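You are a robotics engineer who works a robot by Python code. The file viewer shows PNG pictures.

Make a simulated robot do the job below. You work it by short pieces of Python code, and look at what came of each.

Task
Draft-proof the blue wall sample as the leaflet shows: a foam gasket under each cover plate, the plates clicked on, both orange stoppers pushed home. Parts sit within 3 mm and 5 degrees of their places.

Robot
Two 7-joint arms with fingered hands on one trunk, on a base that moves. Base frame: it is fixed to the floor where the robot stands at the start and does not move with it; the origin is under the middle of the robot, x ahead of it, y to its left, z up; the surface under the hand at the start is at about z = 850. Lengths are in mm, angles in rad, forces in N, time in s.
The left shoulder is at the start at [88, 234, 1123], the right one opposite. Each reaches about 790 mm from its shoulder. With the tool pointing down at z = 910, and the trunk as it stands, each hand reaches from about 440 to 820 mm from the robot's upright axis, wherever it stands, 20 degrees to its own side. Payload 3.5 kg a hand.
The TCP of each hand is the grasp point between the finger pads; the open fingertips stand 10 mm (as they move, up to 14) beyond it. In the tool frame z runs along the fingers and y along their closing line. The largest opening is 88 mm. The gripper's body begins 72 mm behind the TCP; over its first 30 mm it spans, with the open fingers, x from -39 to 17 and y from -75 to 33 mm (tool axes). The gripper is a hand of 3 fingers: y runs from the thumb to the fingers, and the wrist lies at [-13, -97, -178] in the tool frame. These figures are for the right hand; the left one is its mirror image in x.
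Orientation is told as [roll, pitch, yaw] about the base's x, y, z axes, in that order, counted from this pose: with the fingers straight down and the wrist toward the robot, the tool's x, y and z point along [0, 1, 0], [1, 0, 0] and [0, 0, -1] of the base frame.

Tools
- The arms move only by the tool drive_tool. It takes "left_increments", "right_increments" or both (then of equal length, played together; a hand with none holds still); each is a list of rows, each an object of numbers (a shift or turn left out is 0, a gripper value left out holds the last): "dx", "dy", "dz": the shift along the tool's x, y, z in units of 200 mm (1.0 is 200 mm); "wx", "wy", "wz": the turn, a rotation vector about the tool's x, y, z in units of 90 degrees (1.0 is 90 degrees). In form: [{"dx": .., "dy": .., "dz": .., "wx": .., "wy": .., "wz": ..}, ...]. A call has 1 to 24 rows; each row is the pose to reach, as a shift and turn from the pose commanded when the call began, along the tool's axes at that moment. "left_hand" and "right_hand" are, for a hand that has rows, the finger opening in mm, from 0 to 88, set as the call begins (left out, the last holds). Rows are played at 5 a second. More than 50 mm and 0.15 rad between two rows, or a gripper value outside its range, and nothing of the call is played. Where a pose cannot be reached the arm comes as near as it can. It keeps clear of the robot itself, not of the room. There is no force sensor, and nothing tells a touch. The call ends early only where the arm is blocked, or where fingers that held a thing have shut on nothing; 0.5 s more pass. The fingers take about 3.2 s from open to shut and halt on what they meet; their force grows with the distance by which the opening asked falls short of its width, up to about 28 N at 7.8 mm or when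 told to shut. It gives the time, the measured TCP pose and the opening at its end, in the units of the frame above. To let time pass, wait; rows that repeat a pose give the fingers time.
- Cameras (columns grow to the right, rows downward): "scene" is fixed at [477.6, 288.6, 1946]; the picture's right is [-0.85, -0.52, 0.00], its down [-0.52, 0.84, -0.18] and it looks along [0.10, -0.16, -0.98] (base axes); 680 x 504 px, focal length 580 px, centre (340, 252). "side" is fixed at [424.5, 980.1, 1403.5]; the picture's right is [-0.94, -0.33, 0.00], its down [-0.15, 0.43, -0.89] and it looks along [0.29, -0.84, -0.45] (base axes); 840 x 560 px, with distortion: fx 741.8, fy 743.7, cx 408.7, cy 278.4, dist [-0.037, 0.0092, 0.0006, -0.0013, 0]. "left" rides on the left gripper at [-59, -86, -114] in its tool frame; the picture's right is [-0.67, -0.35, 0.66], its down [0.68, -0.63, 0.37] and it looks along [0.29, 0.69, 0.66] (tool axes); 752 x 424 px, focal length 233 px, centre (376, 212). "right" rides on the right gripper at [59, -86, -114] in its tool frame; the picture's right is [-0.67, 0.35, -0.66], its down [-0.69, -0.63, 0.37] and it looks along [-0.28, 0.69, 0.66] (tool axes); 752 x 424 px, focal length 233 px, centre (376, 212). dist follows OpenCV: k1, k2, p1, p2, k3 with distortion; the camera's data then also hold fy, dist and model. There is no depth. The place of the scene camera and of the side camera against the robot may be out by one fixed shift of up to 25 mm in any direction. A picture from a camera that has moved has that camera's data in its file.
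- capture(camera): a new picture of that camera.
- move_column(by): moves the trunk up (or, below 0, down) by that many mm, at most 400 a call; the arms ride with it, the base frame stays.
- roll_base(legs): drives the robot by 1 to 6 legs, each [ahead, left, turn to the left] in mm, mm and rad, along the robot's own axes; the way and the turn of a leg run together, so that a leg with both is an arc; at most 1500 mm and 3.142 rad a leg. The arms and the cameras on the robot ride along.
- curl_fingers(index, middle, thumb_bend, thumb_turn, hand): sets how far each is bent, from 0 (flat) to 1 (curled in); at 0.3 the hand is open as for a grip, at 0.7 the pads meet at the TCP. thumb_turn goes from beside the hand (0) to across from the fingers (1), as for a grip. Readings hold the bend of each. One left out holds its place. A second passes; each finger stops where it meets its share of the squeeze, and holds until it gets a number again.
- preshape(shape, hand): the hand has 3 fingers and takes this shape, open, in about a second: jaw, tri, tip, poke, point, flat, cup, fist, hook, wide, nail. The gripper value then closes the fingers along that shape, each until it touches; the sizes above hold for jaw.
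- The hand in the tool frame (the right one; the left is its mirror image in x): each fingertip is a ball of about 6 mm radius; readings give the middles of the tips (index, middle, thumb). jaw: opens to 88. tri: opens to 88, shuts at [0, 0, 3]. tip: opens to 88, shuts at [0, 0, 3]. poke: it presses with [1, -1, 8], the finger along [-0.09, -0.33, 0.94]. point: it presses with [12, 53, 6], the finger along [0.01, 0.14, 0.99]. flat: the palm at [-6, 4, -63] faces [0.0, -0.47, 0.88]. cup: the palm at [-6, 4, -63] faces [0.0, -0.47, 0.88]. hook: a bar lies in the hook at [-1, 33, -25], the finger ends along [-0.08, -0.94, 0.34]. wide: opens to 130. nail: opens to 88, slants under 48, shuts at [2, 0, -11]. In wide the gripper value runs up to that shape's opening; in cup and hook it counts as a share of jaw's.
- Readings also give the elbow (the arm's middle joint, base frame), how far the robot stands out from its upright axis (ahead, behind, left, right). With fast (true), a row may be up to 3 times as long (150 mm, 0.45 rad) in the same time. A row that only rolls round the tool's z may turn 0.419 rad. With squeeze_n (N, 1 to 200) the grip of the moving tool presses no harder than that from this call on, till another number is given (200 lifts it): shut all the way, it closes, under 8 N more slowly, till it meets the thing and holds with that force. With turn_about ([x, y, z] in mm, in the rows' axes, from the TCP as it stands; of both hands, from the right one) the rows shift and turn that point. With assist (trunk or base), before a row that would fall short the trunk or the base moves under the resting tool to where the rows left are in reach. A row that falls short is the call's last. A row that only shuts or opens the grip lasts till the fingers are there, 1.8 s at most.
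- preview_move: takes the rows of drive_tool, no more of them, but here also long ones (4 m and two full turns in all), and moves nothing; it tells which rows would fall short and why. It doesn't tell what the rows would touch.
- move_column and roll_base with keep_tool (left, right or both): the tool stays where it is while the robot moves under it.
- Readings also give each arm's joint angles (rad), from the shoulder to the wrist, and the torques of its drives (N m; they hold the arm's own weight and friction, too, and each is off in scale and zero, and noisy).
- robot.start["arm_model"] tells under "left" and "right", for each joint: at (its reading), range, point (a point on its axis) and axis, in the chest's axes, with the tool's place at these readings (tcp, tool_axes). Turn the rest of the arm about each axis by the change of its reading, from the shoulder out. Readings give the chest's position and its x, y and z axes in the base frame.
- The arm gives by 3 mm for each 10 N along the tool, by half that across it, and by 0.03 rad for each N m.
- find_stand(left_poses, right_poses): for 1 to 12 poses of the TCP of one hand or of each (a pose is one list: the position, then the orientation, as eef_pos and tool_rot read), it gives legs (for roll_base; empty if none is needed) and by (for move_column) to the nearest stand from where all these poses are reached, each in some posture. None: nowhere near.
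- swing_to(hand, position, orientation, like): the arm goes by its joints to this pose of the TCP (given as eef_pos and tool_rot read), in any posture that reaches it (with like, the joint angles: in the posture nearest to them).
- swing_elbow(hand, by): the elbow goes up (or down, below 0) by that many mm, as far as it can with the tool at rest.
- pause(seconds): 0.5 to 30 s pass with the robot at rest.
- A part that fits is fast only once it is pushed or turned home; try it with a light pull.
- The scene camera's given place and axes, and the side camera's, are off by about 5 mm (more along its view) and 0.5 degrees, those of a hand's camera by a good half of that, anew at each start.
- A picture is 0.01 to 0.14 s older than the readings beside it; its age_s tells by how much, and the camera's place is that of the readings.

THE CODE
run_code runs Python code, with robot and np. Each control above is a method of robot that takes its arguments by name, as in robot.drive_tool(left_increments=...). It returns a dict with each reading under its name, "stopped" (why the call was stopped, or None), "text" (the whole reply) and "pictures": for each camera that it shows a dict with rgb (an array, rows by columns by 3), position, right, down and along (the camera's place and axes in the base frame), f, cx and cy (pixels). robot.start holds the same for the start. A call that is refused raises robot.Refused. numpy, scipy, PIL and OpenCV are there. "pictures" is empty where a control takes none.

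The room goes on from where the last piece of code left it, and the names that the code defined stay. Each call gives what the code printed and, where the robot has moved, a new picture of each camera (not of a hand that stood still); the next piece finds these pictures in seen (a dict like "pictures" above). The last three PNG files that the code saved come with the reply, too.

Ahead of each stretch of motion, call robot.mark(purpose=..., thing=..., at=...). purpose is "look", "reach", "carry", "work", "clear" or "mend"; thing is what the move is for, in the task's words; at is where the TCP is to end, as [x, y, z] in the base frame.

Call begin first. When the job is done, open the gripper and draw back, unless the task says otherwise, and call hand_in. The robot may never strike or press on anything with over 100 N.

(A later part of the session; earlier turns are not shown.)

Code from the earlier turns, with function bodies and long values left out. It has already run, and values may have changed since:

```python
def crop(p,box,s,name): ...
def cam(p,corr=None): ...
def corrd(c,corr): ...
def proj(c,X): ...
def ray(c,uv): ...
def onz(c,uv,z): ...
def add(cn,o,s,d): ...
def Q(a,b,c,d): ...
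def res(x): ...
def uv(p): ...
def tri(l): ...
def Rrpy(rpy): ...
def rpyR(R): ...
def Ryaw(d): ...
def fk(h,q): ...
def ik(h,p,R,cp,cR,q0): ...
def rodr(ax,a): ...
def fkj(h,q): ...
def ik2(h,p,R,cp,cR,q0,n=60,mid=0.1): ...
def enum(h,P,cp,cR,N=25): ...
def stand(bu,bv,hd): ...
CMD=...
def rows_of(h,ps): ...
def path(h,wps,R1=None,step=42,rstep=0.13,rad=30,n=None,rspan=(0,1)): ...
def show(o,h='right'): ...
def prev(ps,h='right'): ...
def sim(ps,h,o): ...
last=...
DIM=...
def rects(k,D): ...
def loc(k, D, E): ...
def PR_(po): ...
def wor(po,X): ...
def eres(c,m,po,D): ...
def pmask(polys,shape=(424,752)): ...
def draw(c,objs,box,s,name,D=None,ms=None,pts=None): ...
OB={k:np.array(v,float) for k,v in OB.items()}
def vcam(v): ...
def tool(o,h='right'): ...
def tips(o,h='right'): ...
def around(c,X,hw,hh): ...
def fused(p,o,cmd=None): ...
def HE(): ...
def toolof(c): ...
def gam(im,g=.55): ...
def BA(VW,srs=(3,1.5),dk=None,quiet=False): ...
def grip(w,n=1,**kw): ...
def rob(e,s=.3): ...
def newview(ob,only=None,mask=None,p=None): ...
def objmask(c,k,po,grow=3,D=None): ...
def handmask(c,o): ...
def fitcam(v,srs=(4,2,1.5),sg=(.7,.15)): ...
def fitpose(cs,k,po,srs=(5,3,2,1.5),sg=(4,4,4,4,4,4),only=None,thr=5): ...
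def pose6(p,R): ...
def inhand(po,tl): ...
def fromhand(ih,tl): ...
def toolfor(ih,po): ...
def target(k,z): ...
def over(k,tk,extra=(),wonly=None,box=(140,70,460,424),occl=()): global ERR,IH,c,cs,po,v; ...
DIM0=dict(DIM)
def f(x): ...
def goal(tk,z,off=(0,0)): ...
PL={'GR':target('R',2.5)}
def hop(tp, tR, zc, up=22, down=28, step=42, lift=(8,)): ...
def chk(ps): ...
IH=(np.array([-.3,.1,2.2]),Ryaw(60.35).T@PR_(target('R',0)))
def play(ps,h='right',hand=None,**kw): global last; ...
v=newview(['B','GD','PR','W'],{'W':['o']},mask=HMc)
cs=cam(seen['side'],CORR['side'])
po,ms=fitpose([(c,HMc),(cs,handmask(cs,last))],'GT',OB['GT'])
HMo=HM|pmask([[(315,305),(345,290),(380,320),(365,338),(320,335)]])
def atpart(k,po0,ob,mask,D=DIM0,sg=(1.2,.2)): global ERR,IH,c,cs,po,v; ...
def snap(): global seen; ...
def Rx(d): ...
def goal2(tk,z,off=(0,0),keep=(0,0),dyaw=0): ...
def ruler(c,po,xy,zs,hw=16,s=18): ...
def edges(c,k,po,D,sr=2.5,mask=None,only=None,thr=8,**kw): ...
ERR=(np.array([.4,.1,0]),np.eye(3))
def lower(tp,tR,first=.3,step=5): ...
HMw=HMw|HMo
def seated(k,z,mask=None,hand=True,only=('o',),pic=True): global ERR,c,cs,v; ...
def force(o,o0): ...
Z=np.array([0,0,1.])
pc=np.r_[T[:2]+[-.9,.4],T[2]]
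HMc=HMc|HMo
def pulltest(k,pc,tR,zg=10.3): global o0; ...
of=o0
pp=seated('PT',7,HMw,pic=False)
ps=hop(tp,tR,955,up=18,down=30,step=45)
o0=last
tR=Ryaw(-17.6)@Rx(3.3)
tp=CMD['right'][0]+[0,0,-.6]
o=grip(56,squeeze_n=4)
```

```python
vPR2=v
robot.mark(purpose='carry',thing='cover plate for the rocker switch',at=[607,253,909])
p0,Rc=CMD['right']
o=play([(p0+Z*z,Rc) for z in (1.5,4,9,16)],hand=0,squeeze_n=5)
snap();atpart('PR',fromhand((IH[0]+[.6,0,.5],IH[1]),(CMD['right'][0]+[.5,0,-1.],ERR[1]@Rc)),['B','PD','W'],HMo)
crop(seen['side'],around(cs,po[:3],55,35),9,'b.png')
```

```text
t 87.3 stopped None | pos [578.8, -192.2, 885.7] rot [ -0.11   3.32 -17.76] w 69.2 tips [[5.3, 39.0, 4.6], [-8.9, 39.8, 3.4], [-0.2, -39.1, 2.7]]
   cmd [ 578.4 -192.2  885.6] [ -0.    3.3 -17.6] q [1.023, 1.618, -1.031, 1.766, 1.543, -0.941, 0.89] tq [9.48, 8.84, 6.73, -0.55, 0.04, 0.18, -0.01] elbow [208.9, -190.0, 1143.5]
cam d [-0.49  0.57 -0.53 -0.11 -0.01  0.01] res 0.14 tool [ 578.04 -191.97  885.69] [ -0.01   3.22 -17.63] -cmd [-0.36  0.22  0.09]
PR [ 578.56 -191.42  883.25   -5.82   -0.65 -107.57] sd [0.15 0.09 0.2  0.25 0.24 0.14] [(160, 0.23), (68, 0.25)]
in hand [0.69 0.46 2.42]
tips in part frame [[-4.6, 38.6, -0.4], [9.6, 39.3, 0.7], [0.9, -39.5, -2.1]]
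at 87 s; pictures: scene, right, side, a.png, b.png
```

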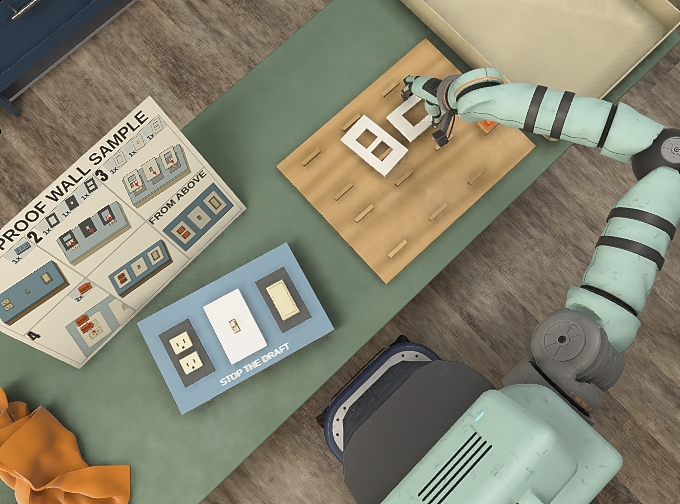

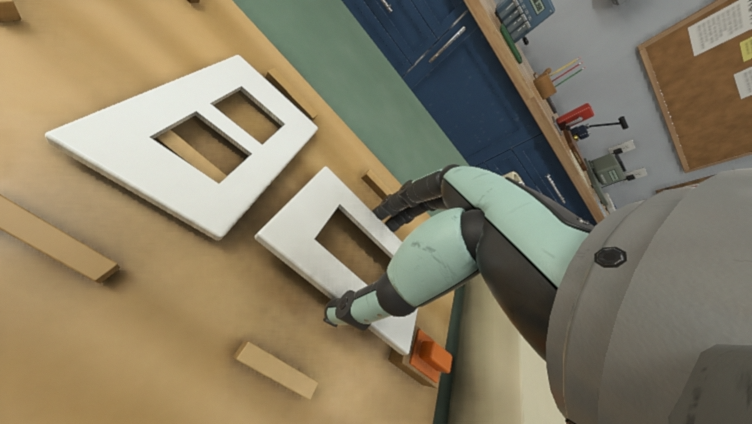

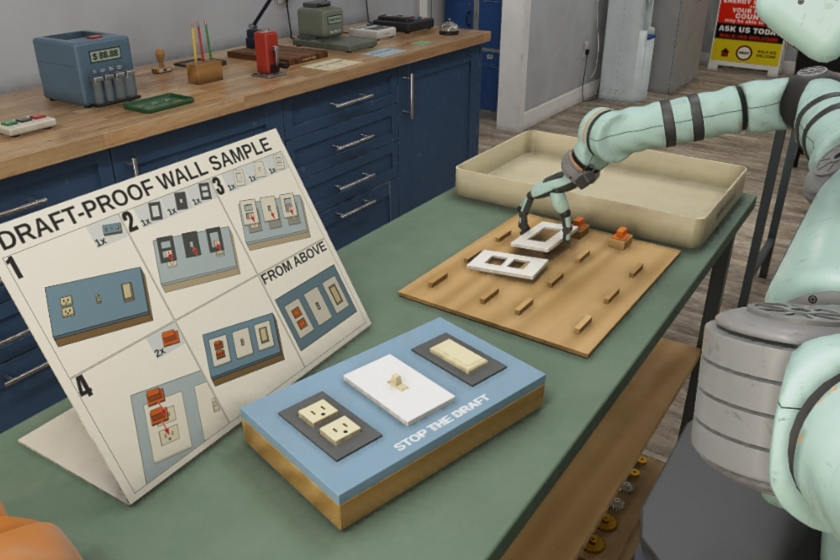

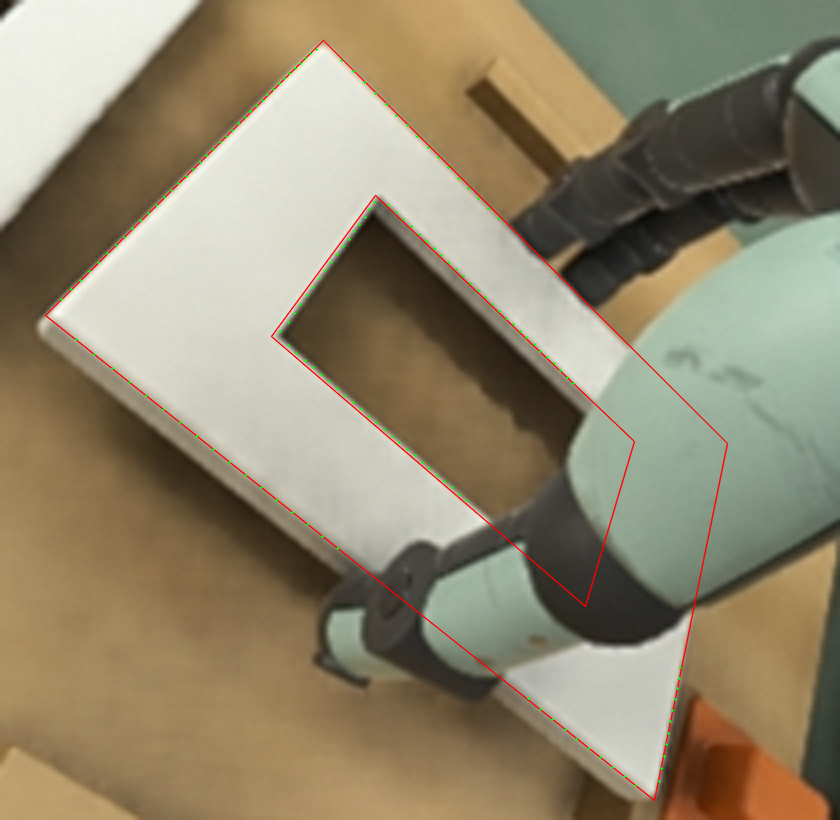

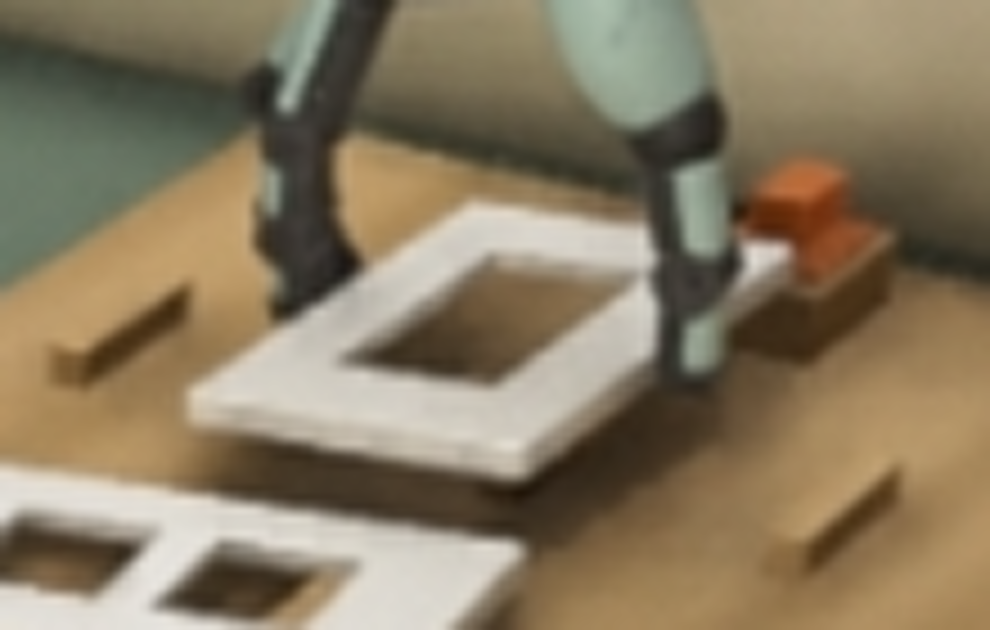

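```python
vPR3=v
for D in (DIM,DIM0): D.update(prL=66.6,prW=33.6)
ERR=(np.array([.5,.3,.2]),np.eye(3))
tp,tR=goal2('R',22,keep=(-.4,0));ps=hop(tp,tR,945,up=25,down=10,step=36);chk(ps)
robot.mark(purpose='carry',thing='cover plate for the rocker switch',at=[float(tp[0]),float(tp[1]),909])
o=play(ps)
if not o['stopped']:
    snap();over('PR','R',box=(100,70,460,424),wonly=['o','o1','o2'])
```

```text
18 every row is in reach
t 91.2 stopped None | pos [608.4, 252.1, 921.0] rot [ 0.4  -1.89 60.1 ] w 66.4 tips [[5.0, 39.1, 2.7], [-10.1, 40.0, 2.9], [-0.2, -39.1, 2.7]]
   cmd [607.39 252.31 921.91] [ 0.64 -2.2  60.32] q [1.381, 0.822, -1.075, 1.955, 1.707, -1.168, 0.403] tq [12.75, 3.16, 6.45, 0.9, 0.04, 0.34, 0.07] elbow [418.4, -83.9, 1072.1]
cam d [-0.12  0.47  0.32  0.09  0.01  0.03] res 0.12 tool [608.16 251.83 920.63] [ 0.47 -1.91 60.16] -cmd [ 0.77 -0.47 -1.28]
PR [607.93 252.81 918.99  -1.07   2.38 -29.53] sd [0.18 0.23 0.31 0.35 0.38 0.18] [(160, 0.13)]
PR [607.93 252.85 918.92  -1.05   2.25 -29.55] sd [0.08 0.09 0.11 0.2  0.16 0.12] [(160, 0.13), (71, 0.24), (61, 0.12)]
in hand [0.69 0.71 1.73] rel target [ 0.63 -0.33 21.2 ] [-1.05  2.25  0.09]
at 91 s; pictures: scene, right, side, a.png, b.png
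```

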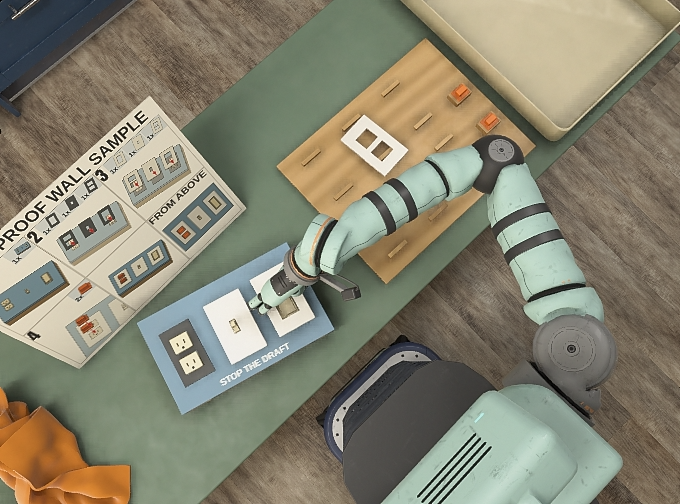

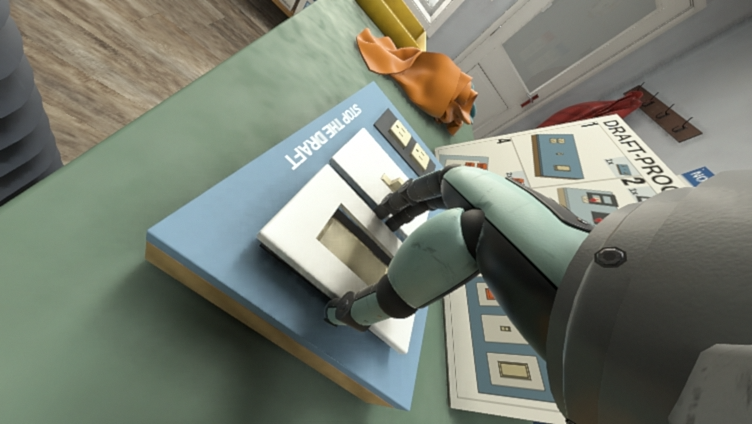

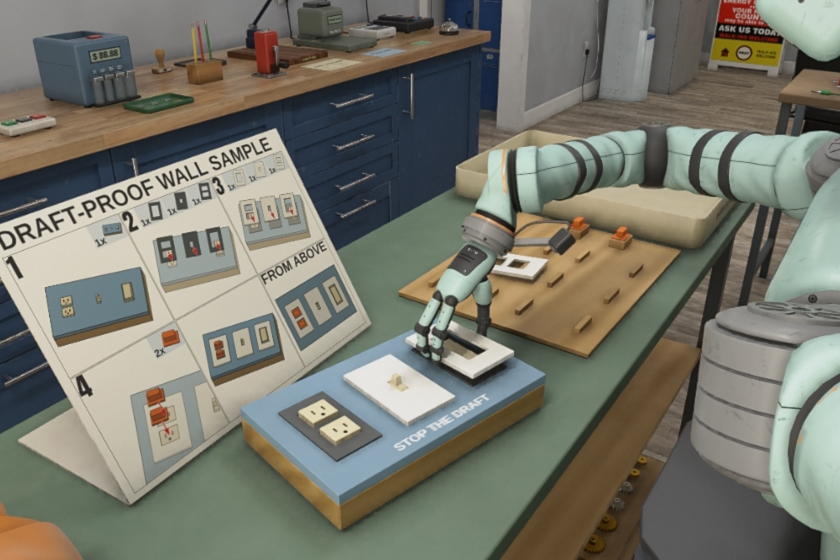

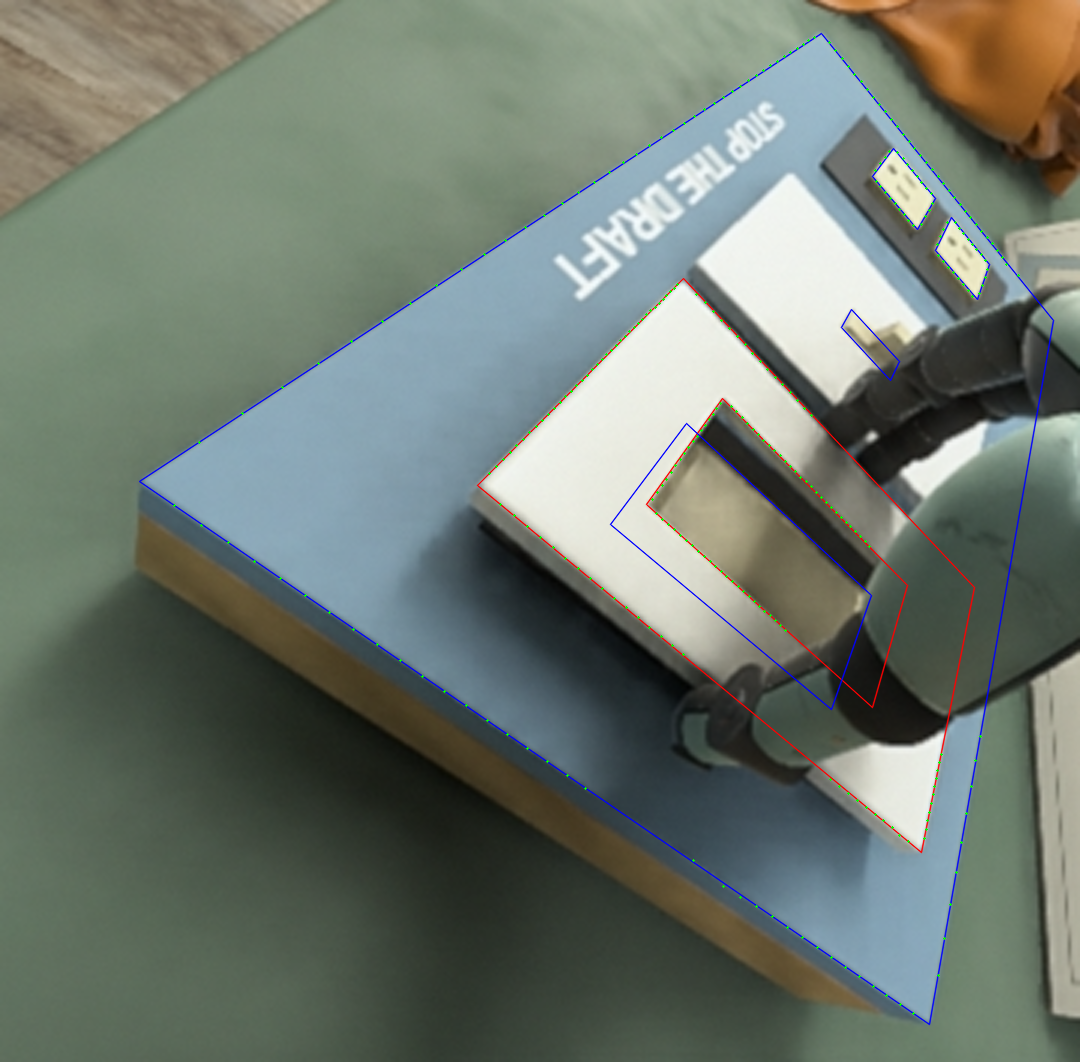

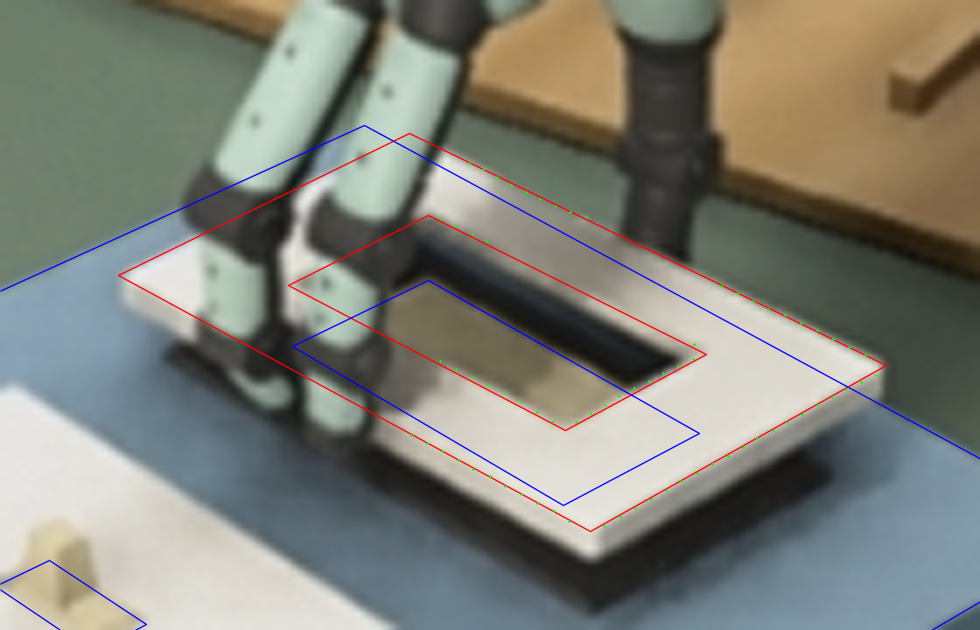

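```python
tp,tR=goal2('R',8.2,keep=(-.5,0),off=(0,0));print(tp,np.degrees(rpyR(tR)))
robot.mark(purpose='carry',thing='cover plate for the rocker switch',at=tp.tolist())
o=lower(tp,tR,step=3.2)
snap();over('PR','R',box=(100,70,460,424),wonly=['o','o1','o2']);crop(gam(seen['right']['rgb'],.8),(245,155,455,360),5,'a.png')
```

```text
[606.94 252.92 908.93] [-1.6  -2.76 60.3 ]
t 92.6 stopped None | pos [606.5, 252.9, 908.9] rot [-1.66 -2.58 60.1 ] w 66.3 tips [[5.0, 39.1, 2.7], [-10.1, 40.0, 2.9], [1.0, -39.4, 2.2]]
   cmd [606.94 252.92 908.93] [-1.6  -2.76 60.3 ] q [1.353, 0.817, -1.084, 1.979, 1.62, -1.148, 0.419] tq [11.94, 2.87, 4.92, 0.86, 0.12, 0.02, -0.01] elbow [415.5, -90.4, 1062.1]
cam d [ 0.39 -0.16  0.29  0.05  0.01  0.04] res 0.12 tool [607.31 253.17 909.25] [-1.7  -2.53 60.14] -cmd [0.37 0.25 0.32]
PR [607.32 253.92 907.44  -0.75  -0.44 -29.53] sd [0.18 0.2  0.29 0.33 0.35 0.18] [(160, 0.13)]
PR [607.19 253.76 907.71  -0.78  -0.36 -29.52] sd [0.08 0.08 0.12 0.22 0.18 0.13] [(160, 0.13), (84, 0.25), (60, 0.12)]
in hand [0.44 0.38 1.54] rel target [-0.46  0.1   9.99] [-0.78 -0.36  0.13]
at 93 s; pictures: scene, right, side, b.png, a.png
```

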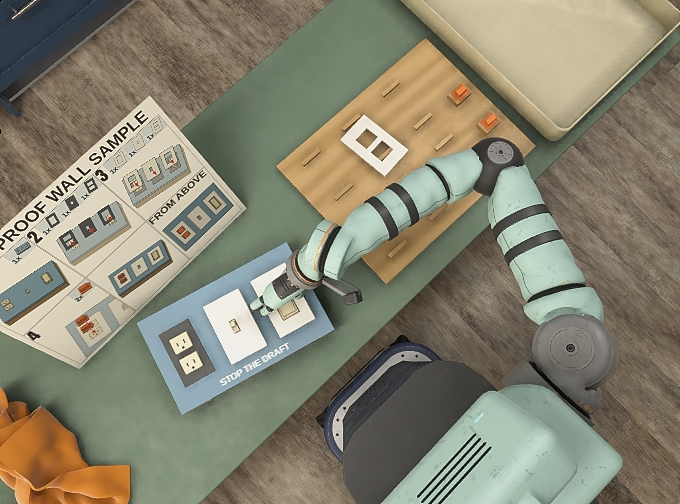

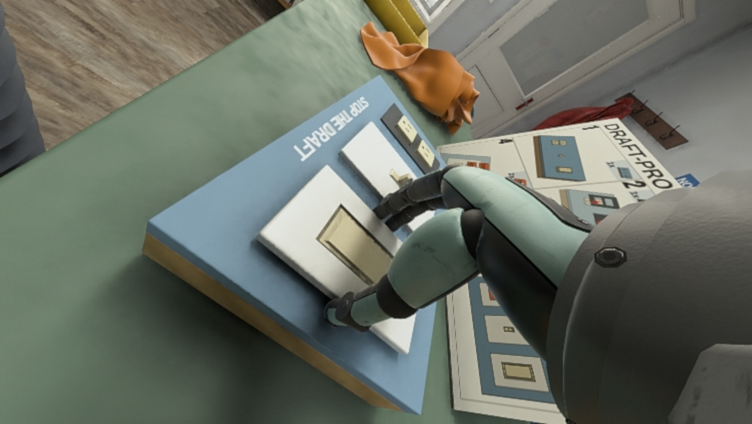

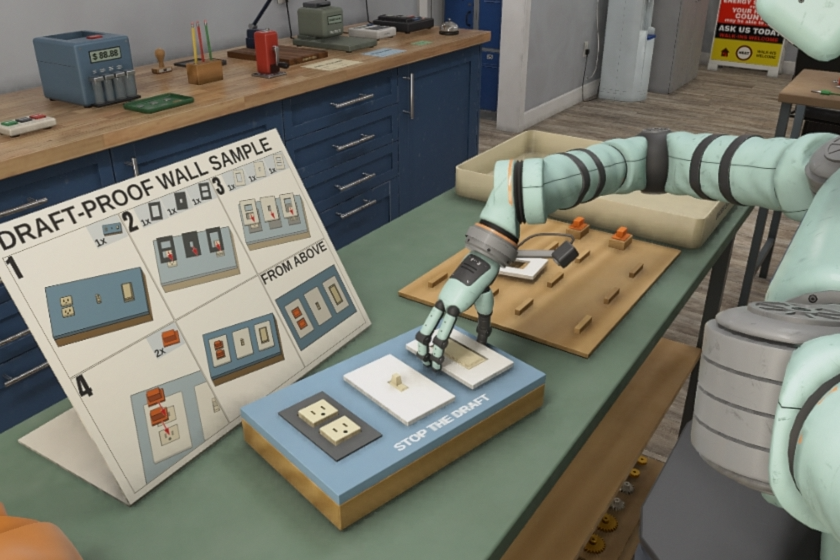

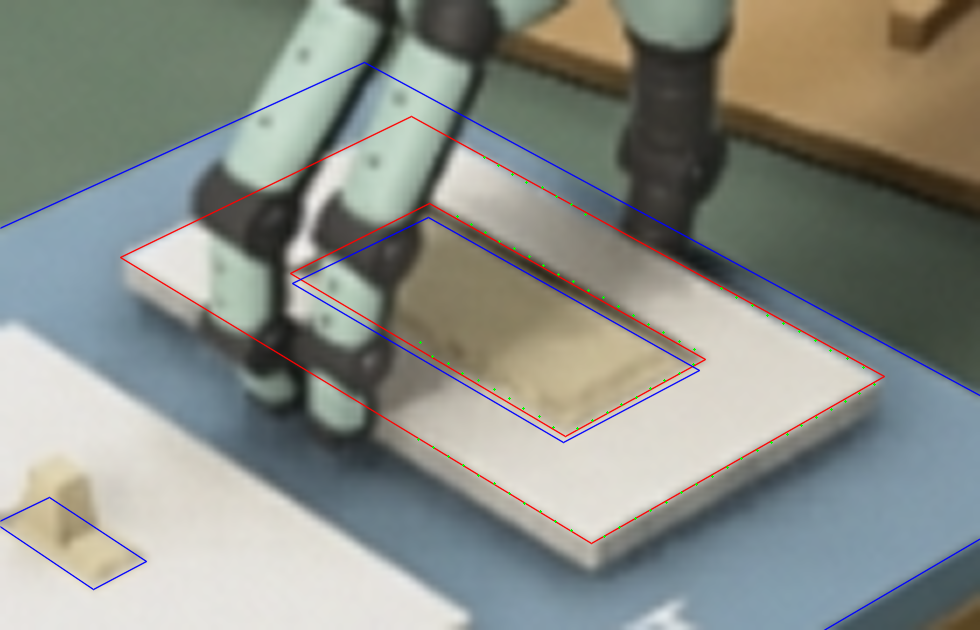

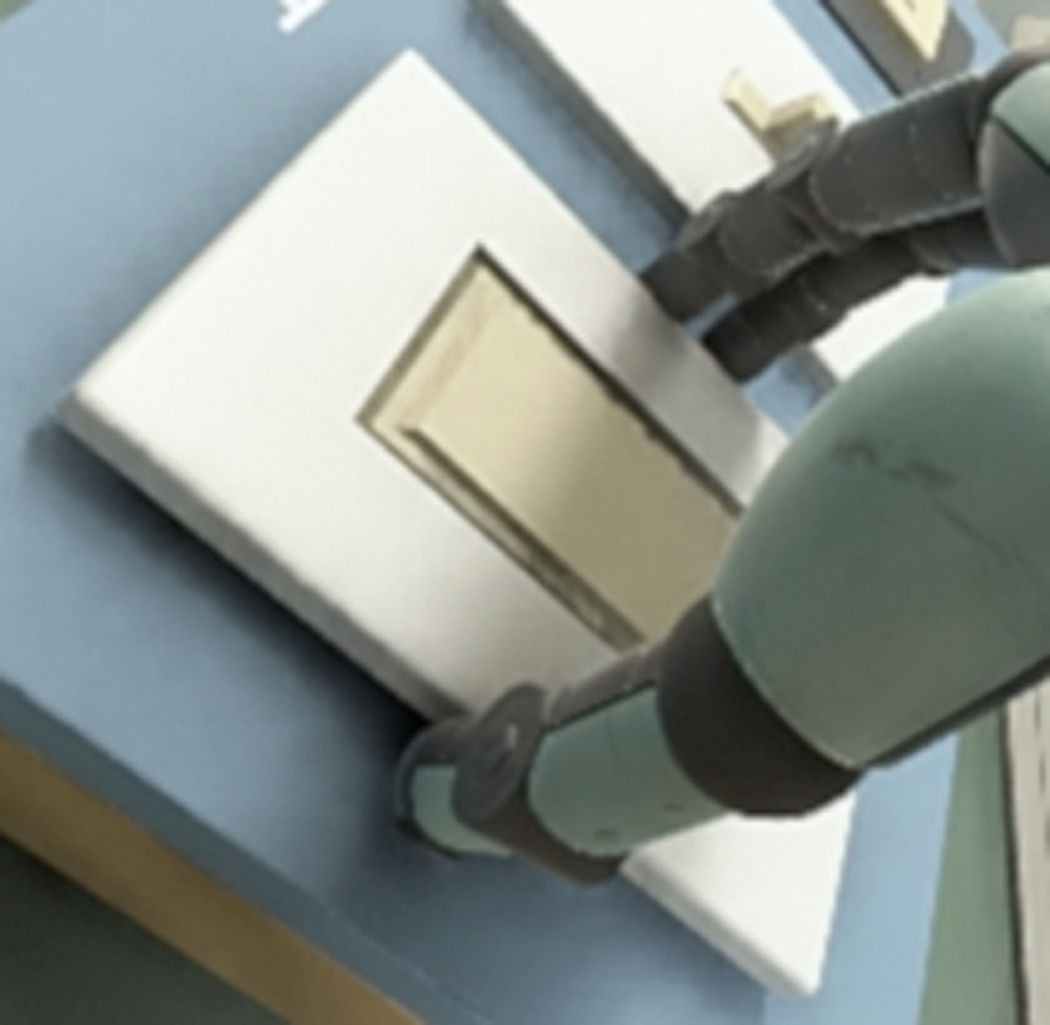

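```python
WX=PR_(target('R',0))[:,0];WY=PR_(target('R',0))[:,1]
o=play([(CMD['right'][0]+WX*.8,CMD['right'][1])])
snap();over('PR','R',box=(100,70,460,424),wonly=['o','o1','o2'])
o=grip(76,squeeze_n=8)
snap();PL['PR']=seated('PR',8,HMw)
```

```text
t 92.9 stopped None | pos [606.5, 252.9, 908.8] rot [-1.66 -2.23 60.05] w 65.8 tips [[5.0, 39.1, 2.7], [-10.1, 40.0, 2.9], [1.0, -39.4, 2.2]]
   cmd [607.63 252.52 908.93] [-1.6  -2.76 60.3 ] q [1.354, 0.815, -1.086, 1.977, 1.621, -1.15, 0.419] tq [12.03, 2.96, 5.28, 0.85, 0.08, 0.0, 0.0] elbow [415.5, -90.4, 1062.1]
cam d [ 0.23 -0.3   0.23  0.04  0.02  0.04] res 0.12 tool [607.31 253.19 909.14] [-1.69 -2.38 60.14] -cmd [-0.32  0.66  0.21]
PR [607.34 253.94 907.33  -0.88  -0.74 -29.51] sd [0.18 0.2  0.28 0.33 0.35 0.18] [(160, 0.13)]
PR [607.19 253.77 907.62  -0.85  -0.63 -29.46] sd [0.08 0.09 0.12 0.23 0.18 0.13] [(159, 0.12), (82, 0.24), (59, 0.12)]
in hand [0.44 0.38 1.52] rel target [-0.47  0.11  9.9 ] [-0.85 -0.63  0.19]
t 94.2 stopped None | pos [608.2, 252.5, 907.9] rot [-1.66 -2.35 60.05] w 76.9 tips [[5.1, 43.4, 3.0], [-9.0, 44.5, 2.9], [0.6, -46.3, 2.3]]
   cmd [607.63 252.52 908.93] [-1.6  -2.76 60.3 ] q [1.353, 0.815, -1.086, 1.974, 1.621, -1.148, 0.414] tq [11.55, 4.1, 5.78, 1.27, 0.02, 0.12, -0.01] elbow [411.7, -88.5, 1063.0]
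cam d [-0.14  0.14  0.19  0.04  0.08  0.07] res 0.01 tool [608.18 252.6  908.15] [-1.66 -2.39 60.18] -cmd [ 0.55  0.08 -0.78]
PR [607.76 253.92 905.66  -0.46   0.12 -29.57] sd [0.08 0.1  0.13 0.21 0.17 0.13] [(91, 0.11), (49, 0.13), (46, 0.12)]
PR rel target [-0.05  0.52  7.94] [-0.46  0.12  0.08]
at 94 s; pictures: scene, right, side, a.png, b.png
```

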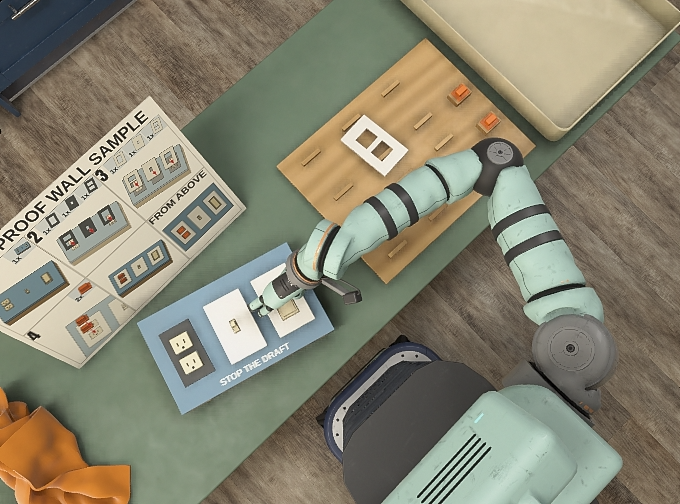

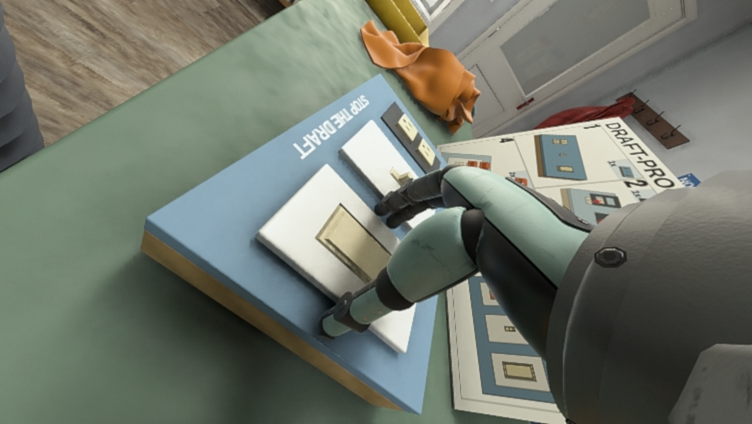

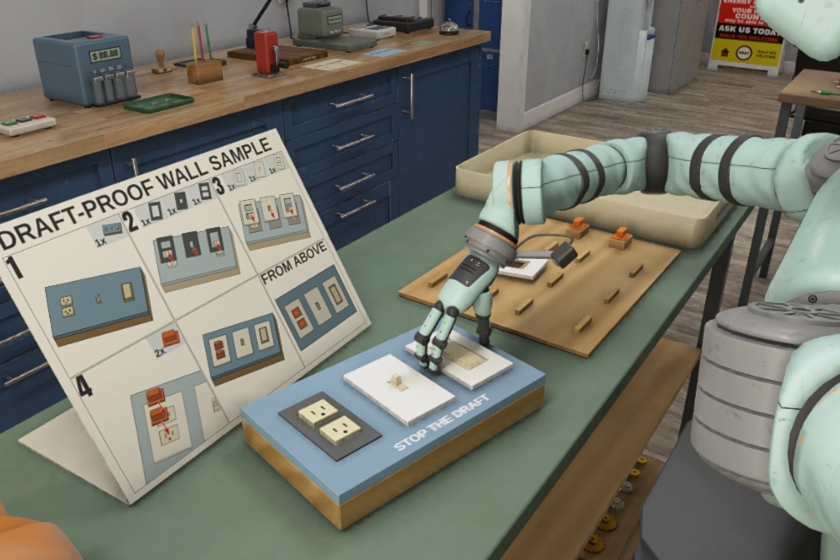

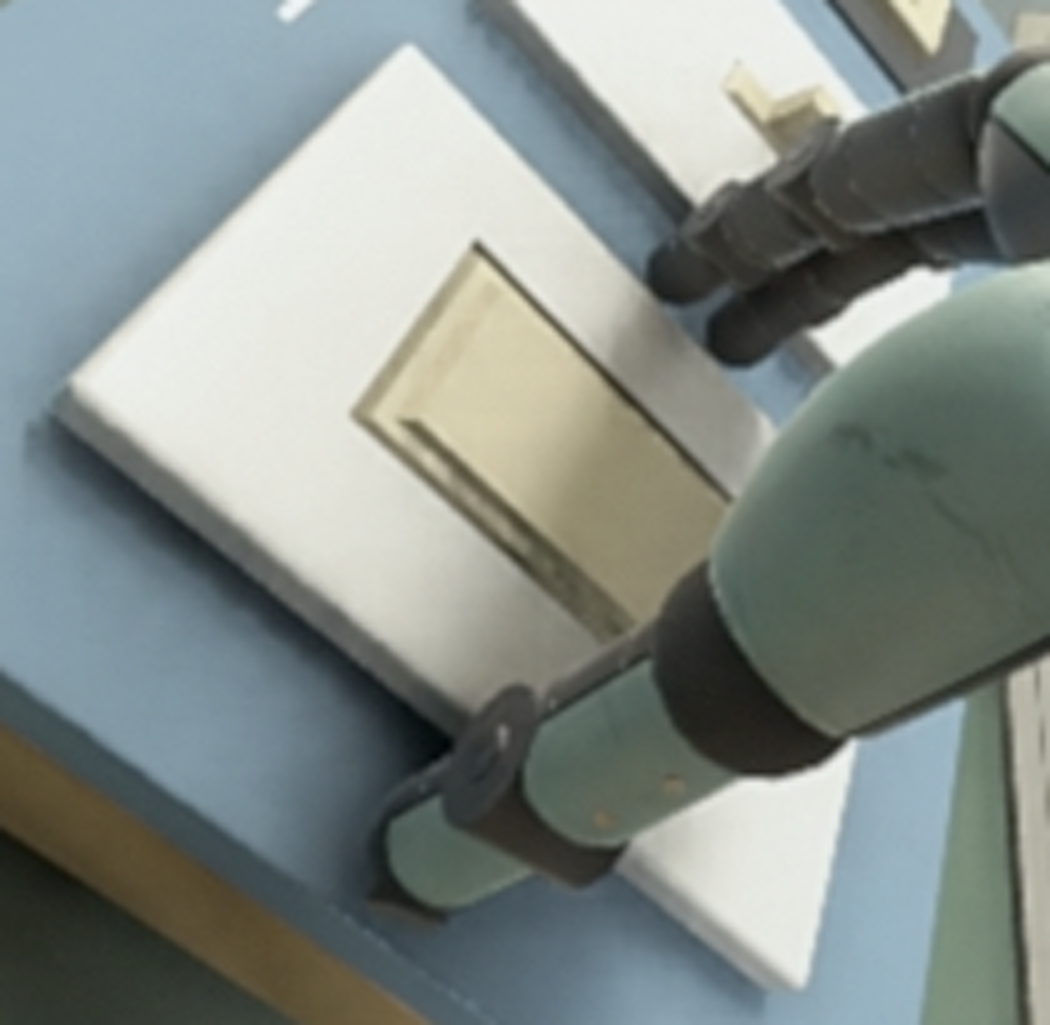

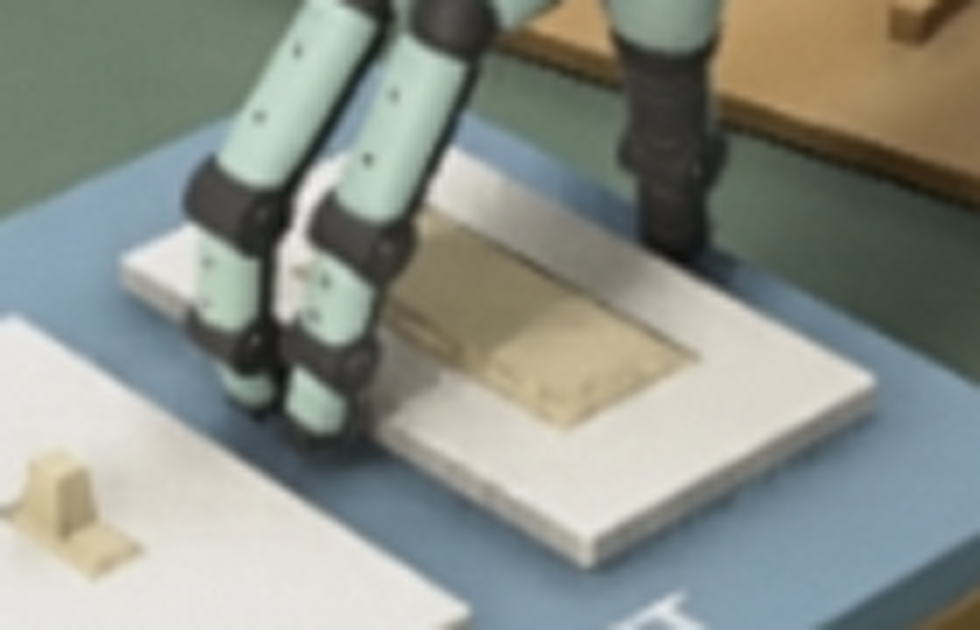

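```python
def press(k,name,dz=0):
    global of,pc,tR
    T=target(k[1],0)[:3];tR=Ryaw(60.35)@Rx(-1.0);pc=np.r_[T[:2]+[-.7,-.3],T[2]+dz]
    robot.mark(purpose='work',thing=name,at=(pc+Z*16).tolist())
    p0=CMD['right'][0]
    of=play([(p0+Z*7,CMD['right'][1]),(p0+Z*15,tR)])
    o=play([(pc+Z*z,tR) for z in (25,24.5,24,23.3,22.5,21.5,20,17.5,15,12,9,6,5)],hand=40,squeeze_n=200)
    force(o,of)
press('PR','cover plate for the rocker switch')
snap();pp=seated('PR',6.7,HMc)
```

```text
t 95.0 stopped None | pos [607.4, 253.6, 922.6] rot [-0.29 -0.74 60.1 ] w 75.4 tips [[5.1, 43.4, 3.0], [-9.0, 44.5, 2.9], [-1.1, -45.1, 3.7]]
   cmd [607.63 252.52 923.93] [ 0.   -1.   60.35] q [1.403, 0.817, -1.086, 1.957, 1.709, -1.187, 0.426] tq [13.23, 3.09, 6.57, 1.23, 0.06, 0.22, 0.05] elbow [420.9, -86.8, 1076.5]
t 97.9 stopped None | pos [606.8, 255.4, 914.3] rot [-0.46 -0.46 60.1 ] w 40.2 tips [[4.9, 25.3, 4.0], [-8.9, 26.3, 3.4], [-0.8, -26.6, 1.9]]
   cmd [606.85 253.14 902.72] [ 0.   -1.   60.35] q [1.391, 0.805, -1.096, 1.944, 1.689, -1.182, 0.419] tq [1.07, 0.91, -6.39, -0.03, 0.34, -1.93, -0.13] elbow [421.8, -82.5, 1070.1]
force on hand [ 0.17 -3.77 33.29]
cam d [ 0.35 -0.73 -1.62 -0.17 -0.27 -0.11] res 0.12 tool [606.45 254.77 913.04] [-0.29 -1.03 60.15] -cmd [-0.39  1.62 10.32]
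PR [607.19 253.45 904.6    0.36   0.15 -29.64] sd [0.09 0.11 0.15 0.32 0.21 0.12] [(67, 0.11), (64, 0.09), (42, 0.22)]
PR rel target [-0.31 -0.17  6.88] [0.36 0.15 0.01]
at 98 s; pictures: scene, right, side, a.png, b.png
```

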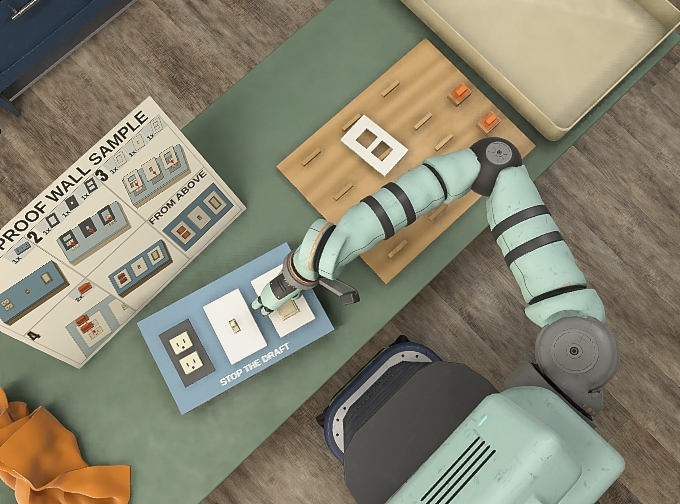

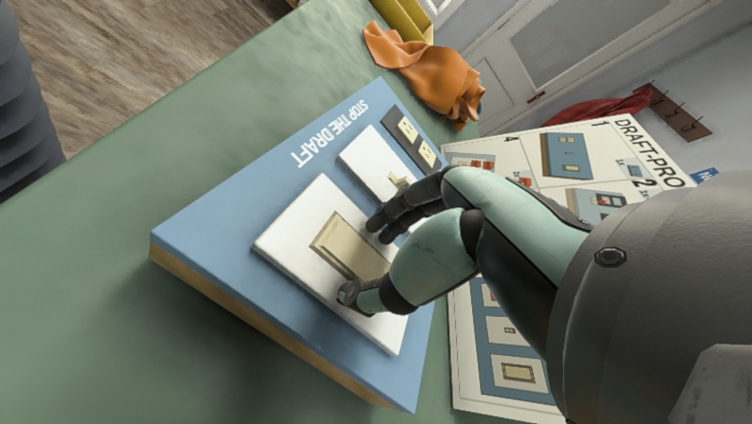

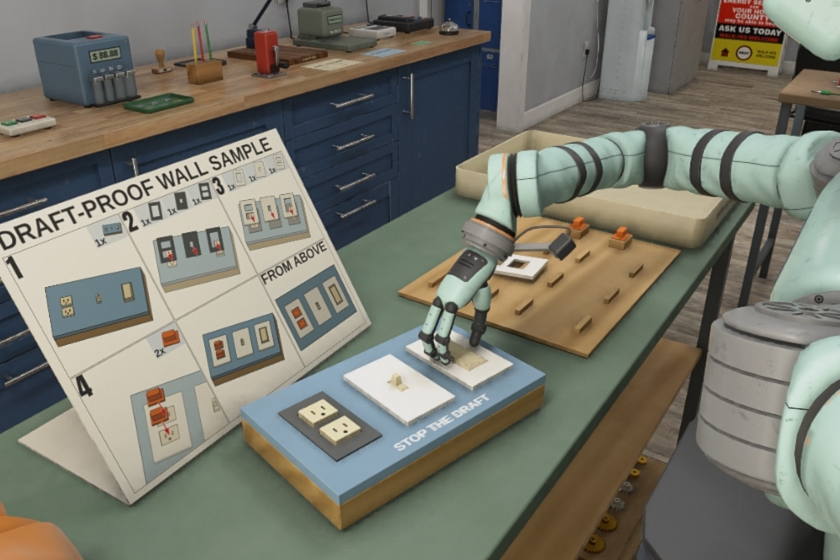

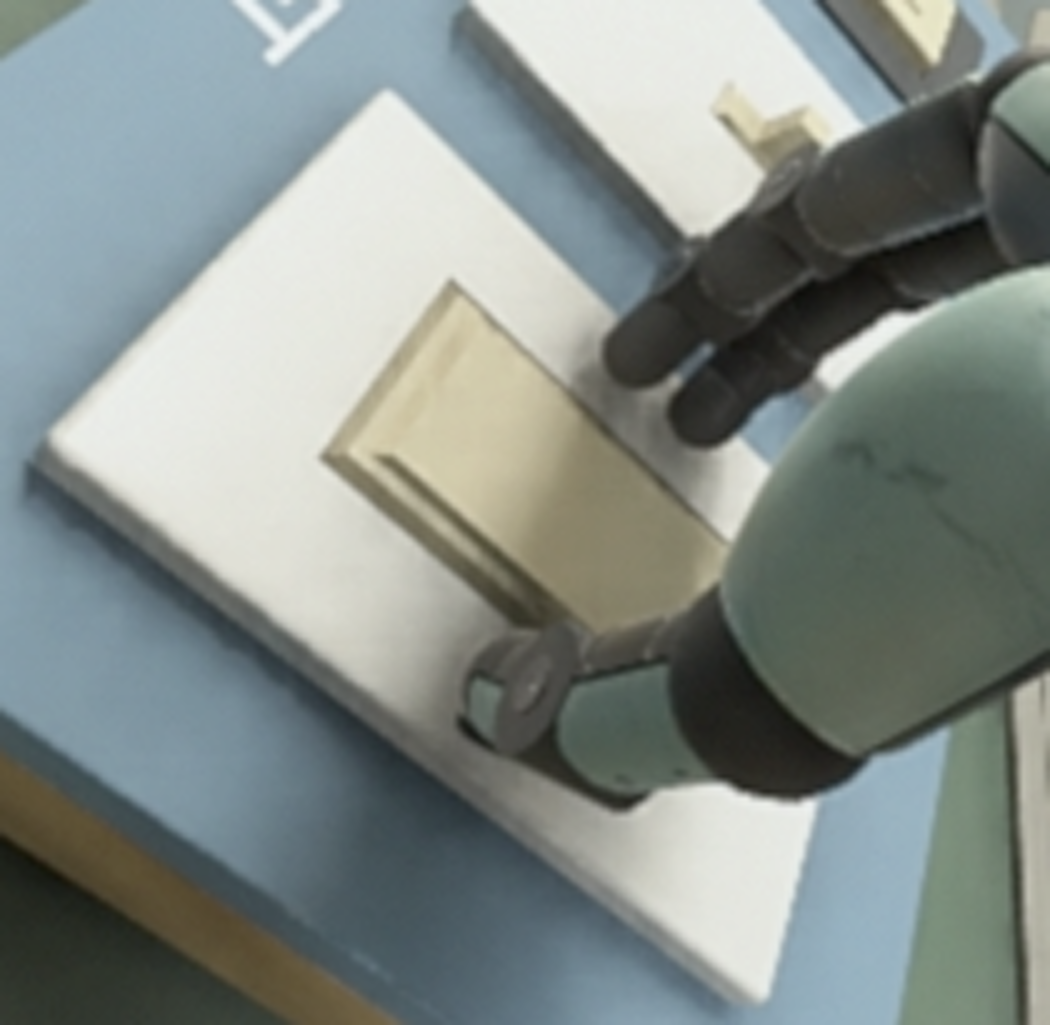

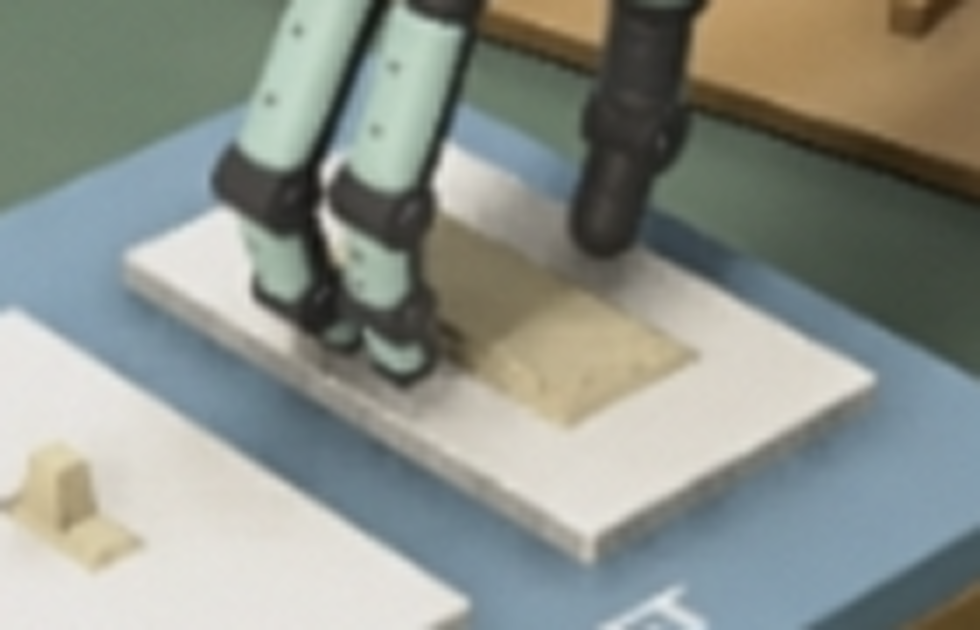

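```python
def pulltest(name,zg=10.0):
    robot.mark(purpose='work',thing=name+', light pull',at=(pc+Z*14).tolist())
    play([(pc+Z*13,tR),(pc+Z*20,tR)])
    play([(pc+Z*z,tR) for z in (22,23,23.5,23.5,23,22,20.5,17,13,zg)],hand=77)
    o1=grip(58,squeeze_n=4);force(o1,of)
    o=play([(pc+Z*(zg+1.8),tR),(pc+Z*(zg+3.6),tR)]);force(o,of)
pulltest('cover plate for the rocker switch')
snap();PL['PR']=seated('PR',6.7,HMw,pic=False)
```

```text
t 98.7 stopped None | pos [607.2, 253.4, 915.8] rot [-0.29 -0.69 60.05] w 38.9 tips [[5.4, 26.0, 2.8], [-8.9, 26.3, 3.4], [3.4, -24.4, 3.4]]
   cmd [606.85 253.14 917.72] [ 0.   -1.   60.35] q [1.395, 0.813, -1.093, 1.957, 1.691, -1.18, 0.426] tq [12.41, 3.82, 6.7, 1.07, 0.09, 0.31, 0.02] elbow [422.7, -85.7, 1071.4]
t 101.5 stopped None | pos [607.1, 252.3, 907.1] rot [-0.34 -0.92 60.16] w 77.0 tips [[4.6, 44.8, 3.1], [-8.7, 43.6, 2.7], [0.1, -44.4, 3.1]]
   cmd [606.85 253.14 907.72] [ 0.   -1.   60.35] q [1.372, 0.806, -1.1, 1.953, 1.665, -1.166, 0.415] tq [11.29, 2.7, 5.28, 0.57, 0.02, 0.06, -0.03] elbow [417.2, -87.7, 1067.4]
t 102.7 stopped None | pos [607.3, 252.8, 907.3] rot [-0.23 -0.69 59.99] w 65.0 tips [[4.9, 38.5, 3.0], [-8.7, 39.4, 3.1], [0.1, -40.0, 2.2]]
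   cmd [606.85 253.14 907.72] [ 0.   -1.   60.35] q [1.375, 0.805, -1.101, 1.95, 1.669, -1.169, 0.415] tq [11.88, 3.14, 4.89, 0.81, 0.15, -0.18, 0.0] elbow [416.8, -84.7, 1069.1]
force on hand [0.6  0.53 3.75]
t 103.5 stopped None | pos [606.8, 253.0, 908.2] rot [-0.34 -0.8  60.1 ] w 65.1 tips [[4.9, 38.5, 3.0], [-8.7, 39.4, 3.1], [0.1, -40.1, 3.5]]
   cmd [606.85 253.14 911.32] [ 0.   -1.   60.35] q [1.377, 0.81, -1.098, 1.955, 1.67, -1.169, 0.417] tq [13.58, 4.53, 7.32, 1.42, 0.06, 0.24, 0.03] elbow [418.5, -82.3, 1066.6]
force on hand [ 0.86  1.85 -2.79]
cam d [-0.06  0.15  0.73  0.09  0.04  0.03] res 0.01 tool [607.41 253.2  908.78] [-0.23 -0.77 60.16] -cmd [ 0.57  0.06 -2.55]
PR [607.79 253.5  904.42  -0.51   0.15 -29.5 ] sd [0.09 0.1  0.14 0.22 0.17 0.13] [(93, 0.12), (46, 0.11), (46, 0.12)]
PR rel target [0.18 0.17 6.69] [-0.51  0.15  0.15]
at 103 s; pictures: scene, right, side
```

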